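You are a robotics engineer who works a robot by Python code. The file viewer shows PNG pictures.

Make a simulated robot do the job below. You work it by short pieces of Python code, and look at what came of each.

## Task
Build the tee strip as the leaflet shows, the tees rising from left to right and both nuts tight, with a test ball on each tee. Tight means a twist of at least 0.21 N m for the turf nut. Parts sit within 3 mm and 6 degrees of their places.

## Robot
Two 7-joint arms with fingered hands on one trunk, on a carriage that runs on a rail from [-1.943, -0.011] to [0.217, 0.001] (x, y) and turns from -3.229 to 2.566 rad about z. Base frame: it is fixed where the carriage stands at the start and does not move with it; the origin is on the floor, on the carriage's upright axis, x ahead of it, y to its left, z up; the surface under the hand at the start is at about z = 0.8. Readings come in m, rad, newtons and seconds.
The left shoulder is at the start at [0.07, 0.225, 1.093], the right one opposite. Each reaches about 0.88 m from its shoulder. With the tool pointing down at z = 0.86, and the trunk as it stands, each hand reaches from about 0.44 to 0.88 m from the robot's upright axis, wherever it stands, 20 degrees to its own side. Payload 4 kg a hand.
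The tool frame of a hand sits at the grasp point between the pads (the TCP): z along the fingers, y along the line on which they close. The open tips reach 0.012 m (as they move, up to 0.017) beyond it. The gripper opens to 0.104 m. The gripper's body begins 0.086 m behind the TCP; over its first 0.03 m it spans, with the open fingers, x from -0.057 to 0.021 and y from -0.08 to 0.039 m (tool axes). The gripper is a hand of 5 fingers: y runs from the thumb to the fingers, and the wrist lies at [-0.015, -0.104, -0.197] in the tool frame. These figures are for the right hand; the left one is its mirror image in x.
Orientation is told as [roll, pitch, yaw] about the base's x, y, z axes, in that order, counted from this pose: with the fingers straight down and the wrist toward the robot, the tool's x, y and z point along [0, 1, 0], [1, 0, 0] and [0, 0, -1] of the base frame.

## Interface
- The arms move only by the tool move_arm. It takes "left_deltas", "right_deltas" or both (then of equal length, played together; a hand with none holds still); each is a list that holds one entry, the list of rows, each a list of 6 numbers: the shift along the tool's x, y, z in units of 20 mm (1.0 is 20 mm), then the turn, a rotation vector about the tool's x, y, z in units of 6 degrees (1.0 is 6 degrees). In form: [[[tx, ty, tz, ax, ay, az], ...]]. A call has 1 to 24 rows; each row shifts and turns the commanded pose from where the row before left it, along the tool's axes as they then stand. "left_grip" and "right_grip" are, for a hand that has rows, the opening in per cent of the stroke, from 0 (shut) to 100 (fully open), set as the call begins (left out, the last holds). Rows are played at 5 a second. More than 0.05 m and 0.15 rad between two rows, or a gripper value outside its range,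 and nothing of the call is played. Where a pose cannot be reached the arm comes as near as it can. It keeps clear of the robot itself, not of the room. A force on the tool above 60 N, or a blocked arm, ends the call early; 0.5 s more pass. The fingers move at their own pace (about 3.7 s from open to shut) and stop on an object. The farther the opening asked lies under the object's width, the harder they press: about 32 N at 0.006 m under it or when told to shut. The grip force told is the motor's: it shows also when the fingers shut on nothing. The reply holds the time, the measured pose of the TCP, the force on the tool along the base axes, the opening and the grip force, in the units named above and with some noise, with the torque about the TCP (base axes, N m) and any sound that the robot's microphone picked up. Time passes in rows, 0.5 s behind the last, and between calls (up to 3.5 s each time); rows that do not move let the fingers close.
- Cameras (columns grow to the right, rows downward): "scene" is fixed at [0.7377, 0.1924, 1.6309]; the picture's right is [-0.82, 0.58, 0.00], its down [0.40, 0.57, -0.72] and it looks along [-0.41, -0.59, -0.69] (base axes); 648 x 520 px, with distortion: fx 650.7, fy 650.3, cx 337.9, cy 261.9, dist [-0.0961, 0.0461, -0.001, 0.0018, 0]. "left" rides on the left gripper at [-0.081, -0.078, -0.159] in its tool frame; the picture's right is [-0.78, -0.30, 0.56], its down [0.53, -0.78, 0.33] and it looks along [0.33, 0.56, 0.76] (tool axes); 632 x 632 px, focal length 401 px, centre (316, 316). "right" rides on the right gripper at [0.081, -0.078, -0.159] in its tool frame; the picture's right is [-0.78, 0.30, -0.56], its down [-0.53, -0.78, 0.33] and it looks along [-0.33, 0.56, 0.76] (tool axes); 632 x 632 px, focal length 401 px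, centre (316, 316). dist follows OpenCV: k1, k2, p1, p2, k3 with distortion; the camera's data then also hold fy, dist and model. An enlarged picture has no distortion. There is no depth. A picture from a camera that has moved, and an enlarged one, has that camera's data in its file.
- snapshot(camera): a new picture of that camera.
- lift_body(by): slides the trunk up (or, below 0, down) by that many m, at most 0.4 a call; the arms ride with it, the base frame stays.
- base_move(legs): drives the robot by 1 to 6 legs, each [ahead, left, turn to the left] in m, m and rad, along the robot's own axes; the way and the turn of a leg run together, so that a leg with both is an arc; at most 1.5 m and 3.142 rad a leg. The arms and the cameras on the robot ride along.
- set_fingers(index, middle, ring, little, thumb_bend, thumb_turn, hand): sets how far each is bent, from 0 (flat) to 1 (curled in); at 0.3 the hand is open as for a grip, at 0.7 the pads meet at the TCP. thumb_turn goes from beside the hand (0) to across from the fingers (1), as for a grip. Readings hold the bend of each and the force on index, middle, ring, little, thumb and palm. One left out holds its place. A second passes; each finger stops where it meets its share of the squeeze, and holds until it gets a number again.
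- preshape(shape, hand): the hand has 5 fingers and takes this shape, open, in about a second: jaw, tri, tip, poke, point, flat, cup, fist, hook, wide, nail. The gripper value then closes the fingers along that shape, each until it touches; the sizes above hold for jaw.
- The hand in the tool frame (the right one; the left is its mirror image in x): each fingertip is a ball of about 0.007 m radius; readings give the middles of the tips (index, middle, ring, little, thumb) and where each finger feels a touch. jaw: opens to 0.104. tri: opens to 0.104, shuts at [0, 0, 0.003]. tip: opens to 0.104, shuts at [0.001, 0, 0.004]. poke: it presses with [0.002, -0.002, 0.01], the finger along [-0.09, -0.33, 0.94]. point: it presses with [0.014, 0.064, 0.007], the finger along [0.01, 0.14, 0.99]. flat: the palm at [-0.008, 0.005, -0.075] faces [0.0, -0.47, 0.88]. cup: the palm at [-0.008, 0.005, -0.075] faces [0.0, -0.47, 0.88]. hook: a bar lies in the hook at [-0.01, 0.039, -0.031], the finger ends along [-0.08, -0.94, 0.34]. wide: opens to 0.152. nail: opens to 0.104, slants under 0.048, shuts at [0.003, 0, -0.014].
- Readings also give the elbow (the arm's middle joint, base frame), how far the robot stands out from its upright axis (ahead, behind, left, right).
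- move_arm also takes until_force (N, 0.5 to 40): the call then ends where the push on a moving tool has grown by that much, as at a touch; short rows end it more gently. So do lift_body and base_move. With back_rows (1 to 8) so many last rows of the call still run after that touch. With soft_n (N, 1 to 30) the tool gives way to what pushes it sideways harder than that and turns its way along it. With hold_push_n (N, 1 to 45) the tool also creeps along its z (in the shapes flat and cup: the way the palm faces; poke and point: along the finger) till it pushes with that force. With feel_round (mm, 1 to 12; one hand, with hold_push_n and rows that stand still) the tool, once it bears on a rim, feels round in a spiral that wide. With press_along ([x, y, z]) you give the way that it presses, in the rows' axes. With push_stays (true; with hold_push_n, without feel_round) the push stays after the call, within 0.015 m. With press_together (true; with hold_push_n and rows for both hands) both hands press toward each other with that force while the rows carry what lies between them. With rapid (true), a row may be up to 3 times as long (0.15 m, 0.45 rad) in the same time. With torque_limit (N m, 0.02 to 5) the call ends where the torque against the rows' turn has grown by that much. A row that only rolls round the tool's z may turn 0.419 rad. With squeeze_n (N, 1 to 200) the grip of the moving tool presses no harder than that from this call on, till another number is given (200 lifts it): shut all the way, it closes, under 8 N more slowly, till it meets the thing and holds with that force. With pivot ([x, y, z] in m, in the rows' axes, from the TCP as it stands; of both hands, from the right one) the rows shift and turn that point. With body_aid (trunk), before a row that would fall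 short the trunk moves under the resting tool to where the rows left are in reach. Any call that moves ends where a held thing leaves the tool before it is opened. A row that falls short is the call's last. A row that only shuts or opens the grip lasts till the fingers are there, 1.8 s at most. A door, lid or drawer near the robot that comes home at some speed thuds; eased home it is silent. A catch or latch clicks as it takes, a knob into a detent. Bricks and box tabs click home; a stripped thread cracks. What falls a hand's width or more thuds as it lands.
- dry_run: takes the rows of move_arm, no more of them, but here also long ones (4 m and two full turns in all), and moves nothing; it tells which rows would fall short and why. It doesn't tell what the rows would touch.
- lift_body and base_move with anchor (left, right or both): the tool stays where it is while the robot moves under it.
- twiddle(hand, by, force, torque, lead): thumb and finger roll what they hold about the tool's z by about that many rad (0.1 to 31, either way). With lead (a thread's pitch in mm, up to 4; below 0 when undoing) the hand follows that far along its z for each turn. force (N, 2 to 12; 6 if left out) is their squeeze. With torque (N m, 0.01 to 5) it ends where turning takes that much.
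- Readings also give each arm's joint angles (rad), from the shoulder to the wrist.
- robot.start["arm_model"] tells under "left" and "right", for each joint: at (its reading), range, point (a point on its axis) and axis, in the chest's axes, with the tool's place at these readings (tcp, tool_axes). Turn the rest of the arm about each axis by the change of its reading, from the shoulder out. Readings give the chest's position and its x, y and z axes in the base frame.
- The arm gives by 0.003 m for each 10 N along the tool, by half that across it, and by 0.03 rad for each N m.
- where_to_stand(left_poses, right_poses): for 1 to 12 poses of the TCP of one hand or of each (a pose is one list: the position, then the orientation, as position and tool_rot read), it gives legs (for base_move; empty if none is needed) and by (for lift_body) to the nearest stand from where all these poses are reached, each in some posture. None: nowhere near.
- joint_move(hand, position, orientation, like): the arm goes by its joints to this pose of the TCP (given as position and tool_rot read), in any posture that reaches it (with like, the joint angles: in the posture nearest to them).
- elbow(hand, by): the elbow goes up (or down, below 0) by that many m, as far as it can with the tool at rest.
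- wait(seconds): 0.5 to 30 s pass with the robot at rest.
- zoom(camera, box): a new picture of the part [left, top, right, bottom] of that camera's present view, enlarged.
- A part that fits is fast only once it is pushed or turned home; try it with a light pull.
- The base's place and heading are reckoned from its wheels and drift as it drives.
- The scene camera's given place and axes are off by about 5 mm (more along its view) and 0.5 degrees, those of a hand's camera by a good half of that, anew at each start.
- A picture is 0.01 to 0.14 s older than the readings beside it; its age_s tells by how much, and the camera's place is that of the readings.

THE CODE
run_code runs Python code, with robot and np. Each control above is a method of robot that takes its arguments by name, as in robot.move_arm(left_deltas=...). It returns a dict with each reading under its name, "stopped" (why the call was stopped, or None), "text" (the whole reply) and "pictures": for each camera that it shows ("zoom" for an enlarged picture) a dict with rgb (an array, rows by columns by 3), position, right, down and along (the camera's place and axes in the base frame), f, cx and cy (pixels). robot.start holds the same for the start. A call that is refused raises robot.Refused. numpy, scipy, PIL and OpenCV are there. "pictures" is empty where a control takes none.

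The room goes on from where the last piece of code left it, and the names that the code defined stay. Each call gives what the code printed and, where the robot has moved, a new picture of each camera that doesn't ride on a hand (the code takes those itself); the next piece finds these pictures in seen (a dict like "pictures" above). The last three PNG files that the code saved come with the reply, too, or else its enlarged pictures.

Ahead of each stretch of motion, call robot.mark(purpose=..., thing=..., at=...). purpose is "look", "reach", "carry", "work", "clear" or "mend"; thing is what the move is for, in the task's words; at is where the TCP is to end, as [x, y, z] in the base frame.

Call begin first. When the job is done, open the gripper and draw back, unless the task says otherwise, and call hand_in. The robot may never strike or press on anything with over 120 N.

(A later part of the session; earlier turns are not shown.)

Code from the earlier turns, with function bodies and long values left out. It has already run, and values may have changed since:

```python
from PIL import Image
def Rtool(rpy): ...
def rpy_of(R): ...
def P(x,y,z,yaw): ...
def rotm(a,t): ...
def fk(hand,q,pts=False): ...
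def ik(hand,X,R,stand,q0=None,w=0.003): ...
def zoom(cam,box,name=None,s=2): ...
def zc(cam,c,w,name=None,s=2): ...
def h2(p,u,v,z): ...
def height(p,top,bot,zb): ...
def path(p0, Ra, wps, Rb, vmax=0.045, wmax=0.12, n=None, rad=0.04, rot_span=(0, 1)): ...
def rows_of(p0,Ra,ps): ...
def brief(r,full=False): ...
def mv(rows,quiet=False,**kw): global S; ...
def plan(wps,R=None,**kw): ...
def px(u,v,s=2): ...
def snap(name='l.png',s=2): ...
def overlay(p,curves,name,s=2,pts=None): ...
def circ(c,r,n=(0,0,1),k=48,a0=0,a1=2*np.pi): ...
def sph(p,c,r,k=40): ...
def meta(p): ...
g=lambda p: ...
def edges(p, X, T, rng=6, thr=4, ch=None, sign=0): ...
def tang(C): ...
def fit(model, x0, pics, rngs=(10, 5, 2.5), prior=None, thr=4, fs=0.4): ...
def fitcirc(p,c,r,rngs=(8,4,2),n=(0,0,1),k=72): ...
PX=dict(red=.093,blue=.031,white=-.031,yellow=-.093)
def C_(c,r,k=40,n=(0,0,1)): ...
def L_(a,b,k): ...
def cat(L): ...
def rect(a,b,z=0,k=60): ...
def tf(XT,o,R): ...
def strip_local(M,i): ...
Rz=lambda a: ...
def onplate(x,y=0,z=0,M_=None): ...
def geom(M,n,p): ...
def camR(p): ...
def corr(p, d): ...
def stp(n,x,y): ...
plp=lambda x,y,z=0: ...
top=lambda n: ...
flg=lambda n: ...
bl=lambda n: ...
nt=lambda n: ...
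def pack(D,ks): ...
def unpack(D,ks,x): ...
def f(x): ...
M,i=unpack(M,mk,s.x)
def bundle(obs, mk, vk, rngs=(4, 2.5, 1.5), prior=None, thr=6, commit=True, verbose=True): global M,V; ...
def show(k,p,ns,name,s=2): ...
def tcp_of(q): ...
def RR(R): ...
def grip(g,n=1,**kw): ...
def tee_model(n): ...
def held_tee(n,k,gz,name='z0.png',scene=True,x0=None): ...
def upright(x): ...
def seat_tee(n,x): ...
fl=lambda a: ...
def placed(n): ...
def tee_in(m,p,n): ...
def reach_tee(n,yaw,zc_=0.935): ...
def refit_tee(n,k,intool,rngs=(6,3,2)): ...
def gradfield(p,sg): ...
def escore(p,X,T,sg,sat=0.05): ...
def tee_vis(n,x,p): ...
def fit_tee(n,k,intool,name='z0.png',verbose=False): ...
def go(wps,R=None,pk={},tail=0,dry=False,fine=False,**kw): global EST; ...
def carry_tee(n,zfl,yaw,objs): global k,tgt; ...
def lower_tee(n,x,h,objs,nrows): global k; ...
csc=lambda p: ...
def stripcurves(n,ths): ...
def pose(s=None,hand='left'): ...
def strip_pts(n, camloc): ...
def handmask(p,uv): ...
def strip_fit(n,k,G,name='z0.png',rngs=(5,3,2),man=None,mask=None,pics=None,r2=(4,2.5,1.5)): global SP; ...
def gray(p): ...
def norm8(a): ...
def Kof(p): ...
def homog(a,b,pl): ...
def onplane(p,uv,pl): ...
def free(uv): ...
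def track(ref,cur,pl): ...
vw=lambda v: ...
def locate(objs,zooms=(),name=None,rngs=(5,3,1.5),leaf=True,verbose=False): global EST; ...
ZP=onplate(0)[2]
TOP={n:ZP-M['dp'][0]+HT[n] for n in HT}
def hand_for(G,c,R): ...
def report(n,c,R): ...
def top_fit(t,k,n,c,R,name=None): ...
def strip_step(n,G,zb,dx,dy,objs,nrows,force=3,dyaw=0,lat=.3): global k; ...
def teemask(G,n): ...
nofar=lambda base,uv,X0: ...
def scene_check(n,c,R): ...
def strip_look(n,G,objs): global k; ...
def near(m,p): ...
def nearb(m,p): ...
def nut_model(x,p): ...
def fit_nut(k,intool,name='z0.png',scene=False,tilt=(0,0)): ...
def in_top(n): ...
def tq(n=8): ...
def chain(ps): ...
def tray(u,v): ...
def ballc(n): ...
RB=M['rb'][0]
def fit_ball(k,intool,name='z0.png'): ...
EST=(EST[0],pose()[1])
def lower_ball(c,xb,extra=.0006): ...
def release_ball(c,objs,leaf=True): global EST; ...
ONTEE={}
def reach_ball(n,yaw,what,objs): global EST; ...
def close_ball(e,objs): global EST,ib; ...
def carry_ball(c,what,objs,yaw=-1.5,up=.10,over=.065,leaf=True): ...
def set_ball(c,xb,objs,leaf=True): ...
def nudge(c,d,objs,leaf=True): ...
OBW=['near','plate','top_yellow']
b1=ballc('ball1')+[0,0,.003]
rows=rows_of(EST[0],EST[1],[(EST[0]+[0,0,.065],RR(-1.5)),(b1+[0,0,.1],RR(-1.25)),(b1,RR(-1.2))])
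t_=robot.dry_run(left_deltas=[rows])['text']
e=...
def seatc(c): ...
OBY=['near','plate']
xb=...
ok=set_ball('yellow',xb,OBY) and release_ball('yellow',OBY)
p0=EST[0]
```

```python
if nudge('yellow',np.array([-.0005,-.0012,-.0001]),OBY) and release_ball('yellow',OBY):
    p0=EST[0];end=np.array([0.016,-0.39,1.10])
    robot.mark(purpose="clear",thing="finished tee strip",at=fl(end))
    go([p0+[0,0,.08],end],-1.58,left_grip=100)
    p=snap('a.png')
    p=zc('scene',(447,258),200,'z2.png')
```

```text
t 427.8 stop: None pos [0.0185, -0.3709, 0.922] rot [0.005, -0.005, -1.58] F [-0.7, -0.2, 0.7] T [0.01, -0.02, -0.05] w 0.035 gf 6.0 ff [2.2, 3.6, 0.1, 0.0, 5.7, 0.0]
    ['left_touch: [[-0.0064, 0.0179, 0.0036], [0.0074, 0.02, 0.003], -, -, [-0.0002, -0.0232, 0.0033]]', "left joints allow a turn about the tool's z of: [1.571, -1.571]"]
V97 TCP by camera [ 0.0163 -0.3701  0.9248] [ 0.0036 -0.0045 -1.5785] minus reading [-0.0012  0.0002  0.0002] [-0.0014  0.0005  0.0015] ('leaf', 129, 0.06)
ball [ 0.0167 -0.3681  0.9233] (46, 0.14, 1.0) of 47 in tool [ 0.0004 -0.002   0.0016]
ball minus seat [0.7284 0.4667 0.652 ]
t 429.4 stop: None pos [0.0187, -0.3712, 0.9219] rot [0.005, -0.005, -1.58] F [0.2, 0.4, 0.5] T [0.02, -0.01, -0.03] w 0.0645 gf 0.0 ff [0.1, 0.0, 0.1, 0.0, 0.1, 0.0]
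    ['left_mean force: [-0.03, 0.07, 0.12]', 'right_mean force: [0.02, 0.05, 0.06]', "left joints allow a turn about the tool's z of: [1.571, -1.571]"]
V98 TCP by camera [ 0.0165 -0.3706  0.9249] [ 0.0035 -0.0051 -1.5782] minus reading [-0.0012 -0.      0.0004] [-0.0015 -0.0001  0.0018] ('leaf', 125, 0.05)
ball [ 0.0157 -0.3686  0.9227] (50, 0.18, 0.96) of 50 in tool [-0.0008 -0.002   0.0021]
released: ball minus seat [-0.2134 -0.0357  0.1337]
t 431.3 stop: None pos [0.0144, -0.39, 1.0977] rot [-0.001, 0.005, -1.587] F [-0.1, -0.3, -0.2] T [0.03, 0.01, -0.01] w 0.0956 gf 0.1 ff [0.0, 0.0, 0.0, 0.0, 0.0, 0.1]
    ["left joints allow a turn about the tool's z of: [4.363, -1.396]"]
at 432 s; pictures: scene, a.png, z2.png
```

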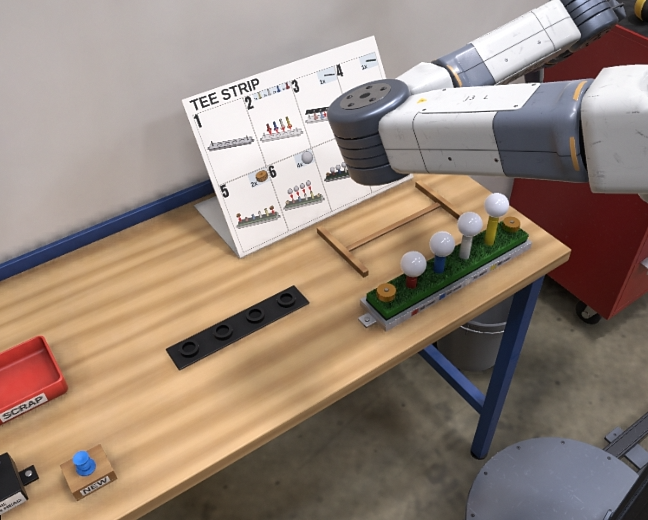

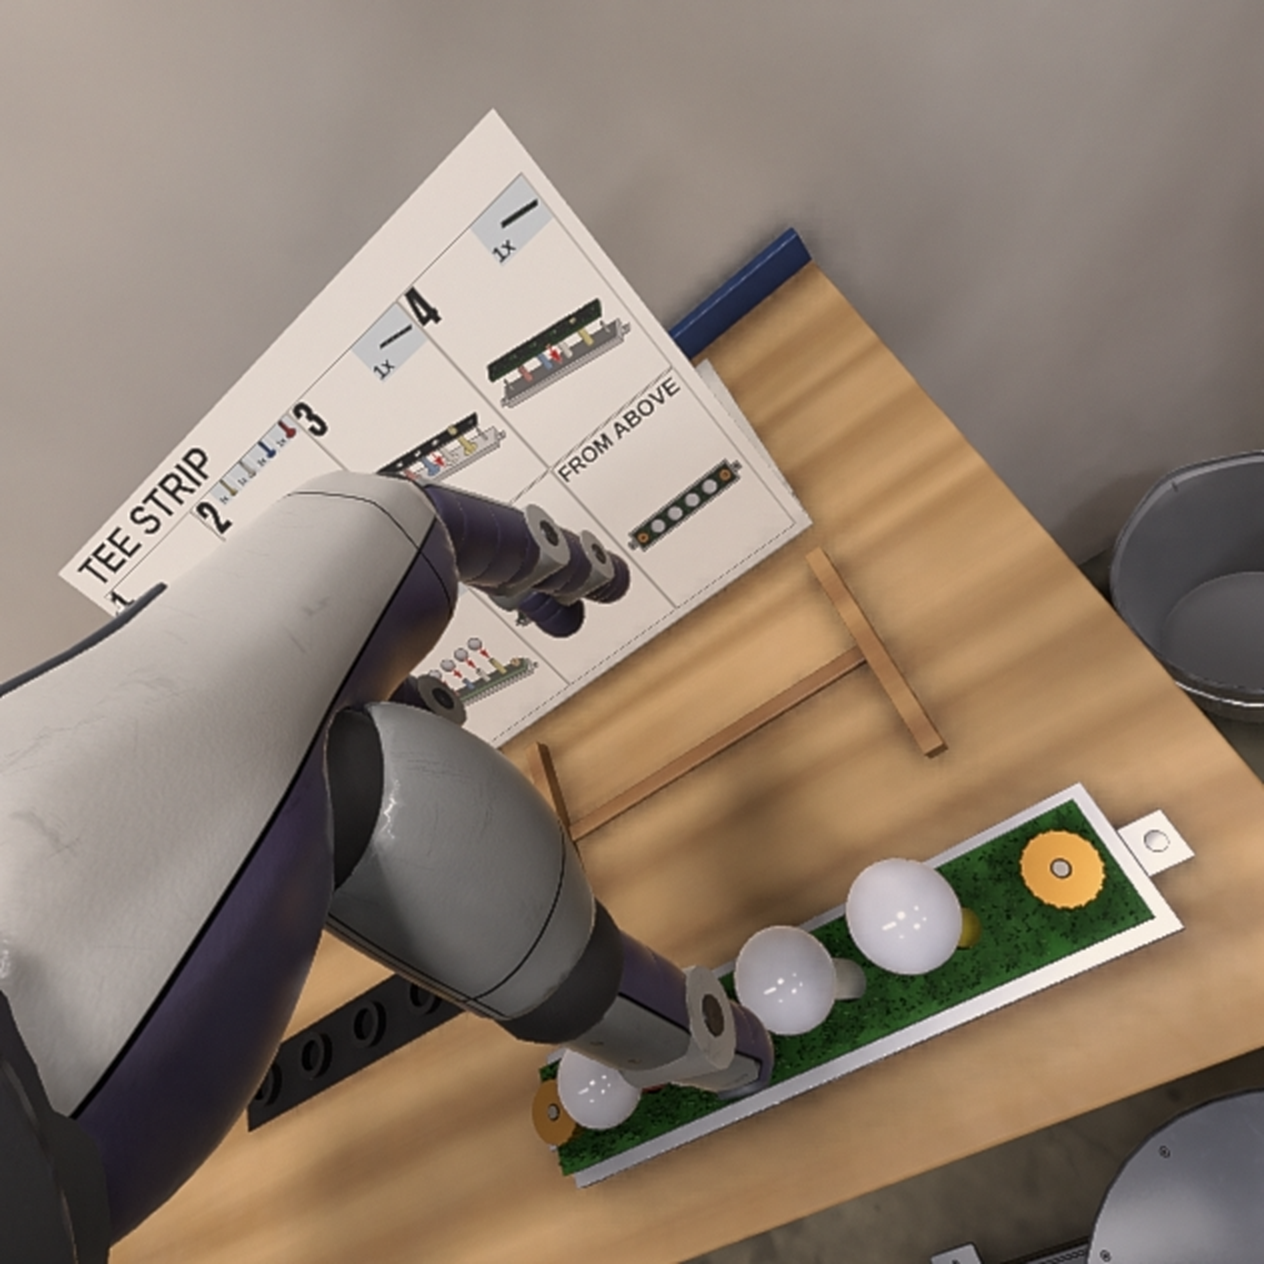

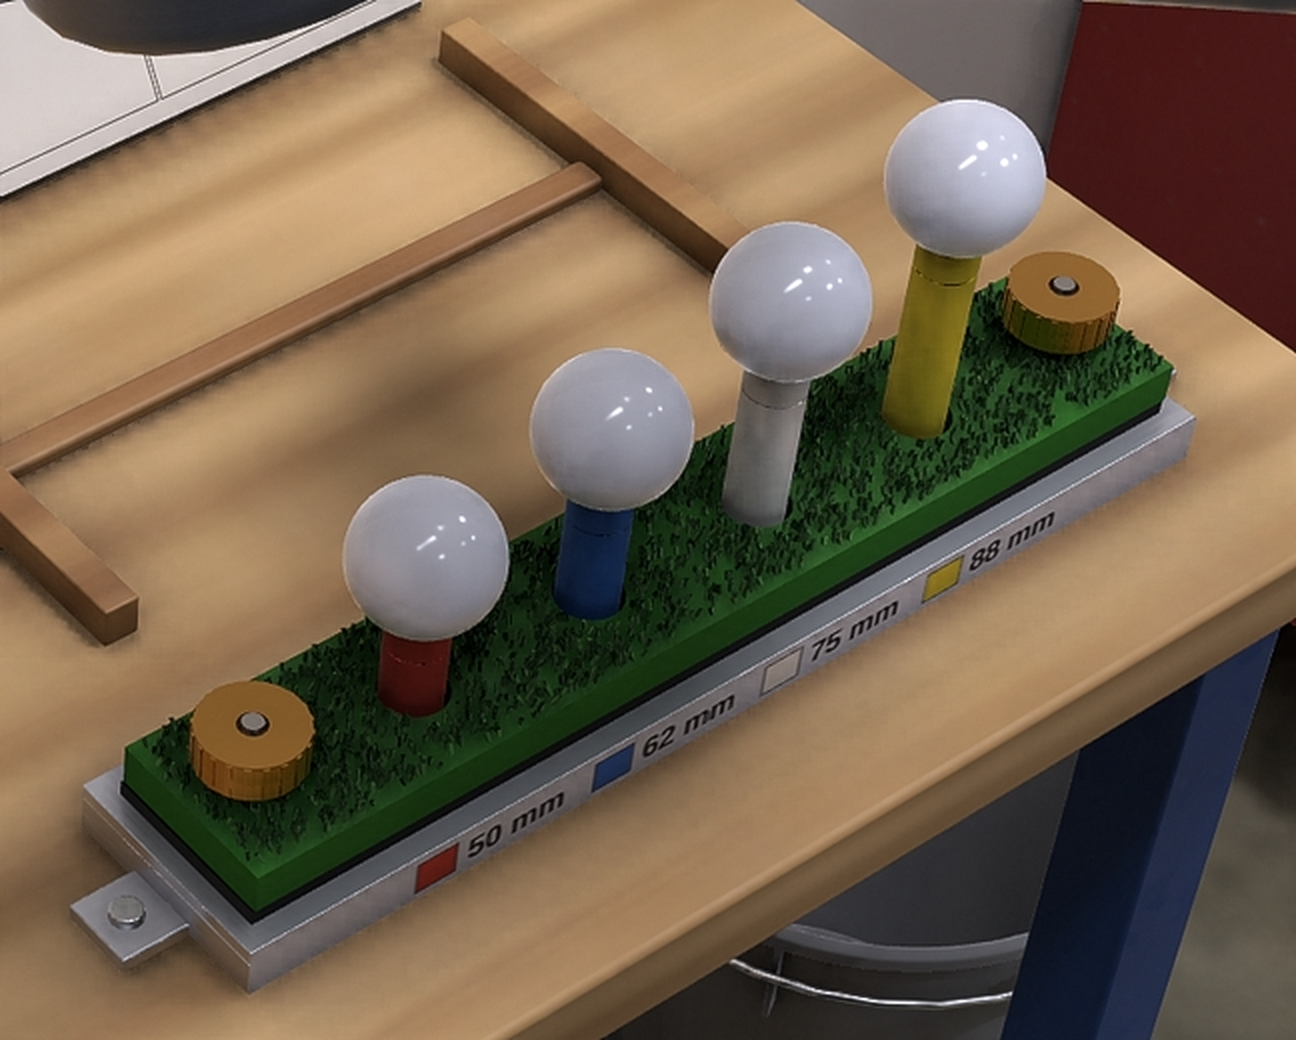

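```python
pf=csc(zc('scene',(447,258),200))
cur=[sph(pf,onplate(PX[c],0,TOP[c]-ZP+.0202),RB,36) for c in ('red','blue','white','yellow')]
cur+=[circ(onplate(s*.148,0,.8573-ZP),.015,k=30) for s in (1,-1)]
overlay(pf,cur,'z2.png')
for c in ONTEE: print(c,(ONTEE[c]-onplate(PX[c],0,TOP[c]-ZP+.0202))*1000)
a=robot.start['pictures']['scene']['rgb'];b=robot.snapshot(camera='scene')['pictures']['scene']['rgb']
Image.fromarray(np.hstack([a,b])).save('cmp.png')
```

```text
red [ 0.1522 -0.4724  0.1414]
blue [ 0.3272 -0.4505 -0.1569]
white [ 0.5018 -0.3254 -0.0926]
yellow [ 0.5229 -0.1838  0.1337]
at 435 s; pictures: z2.png, cmp.png
```

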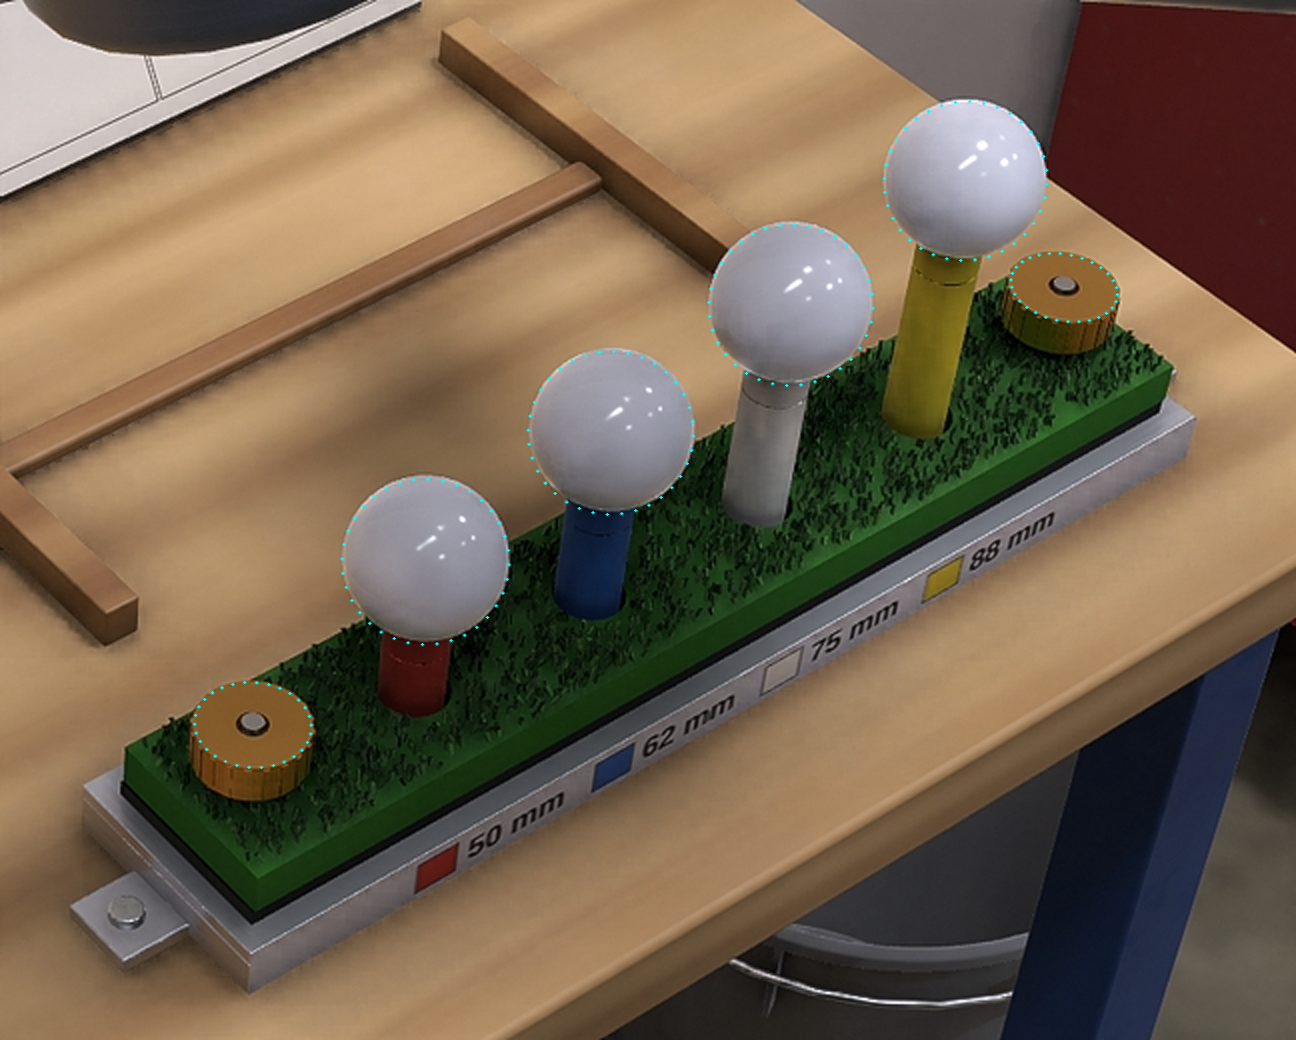

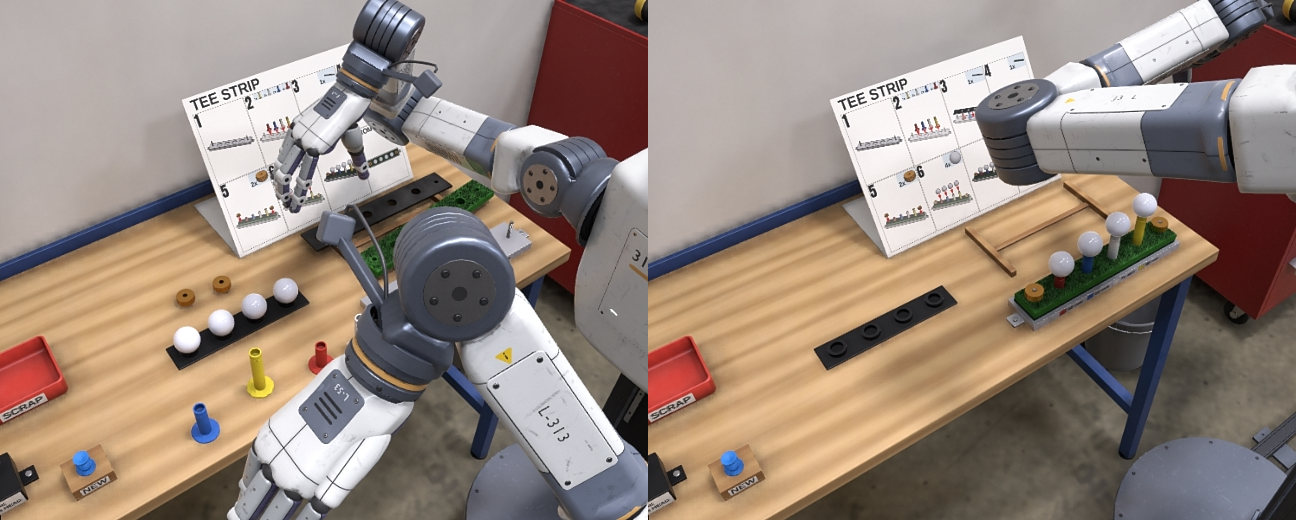

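Request:
hand_in()

```text
Handed in.
```

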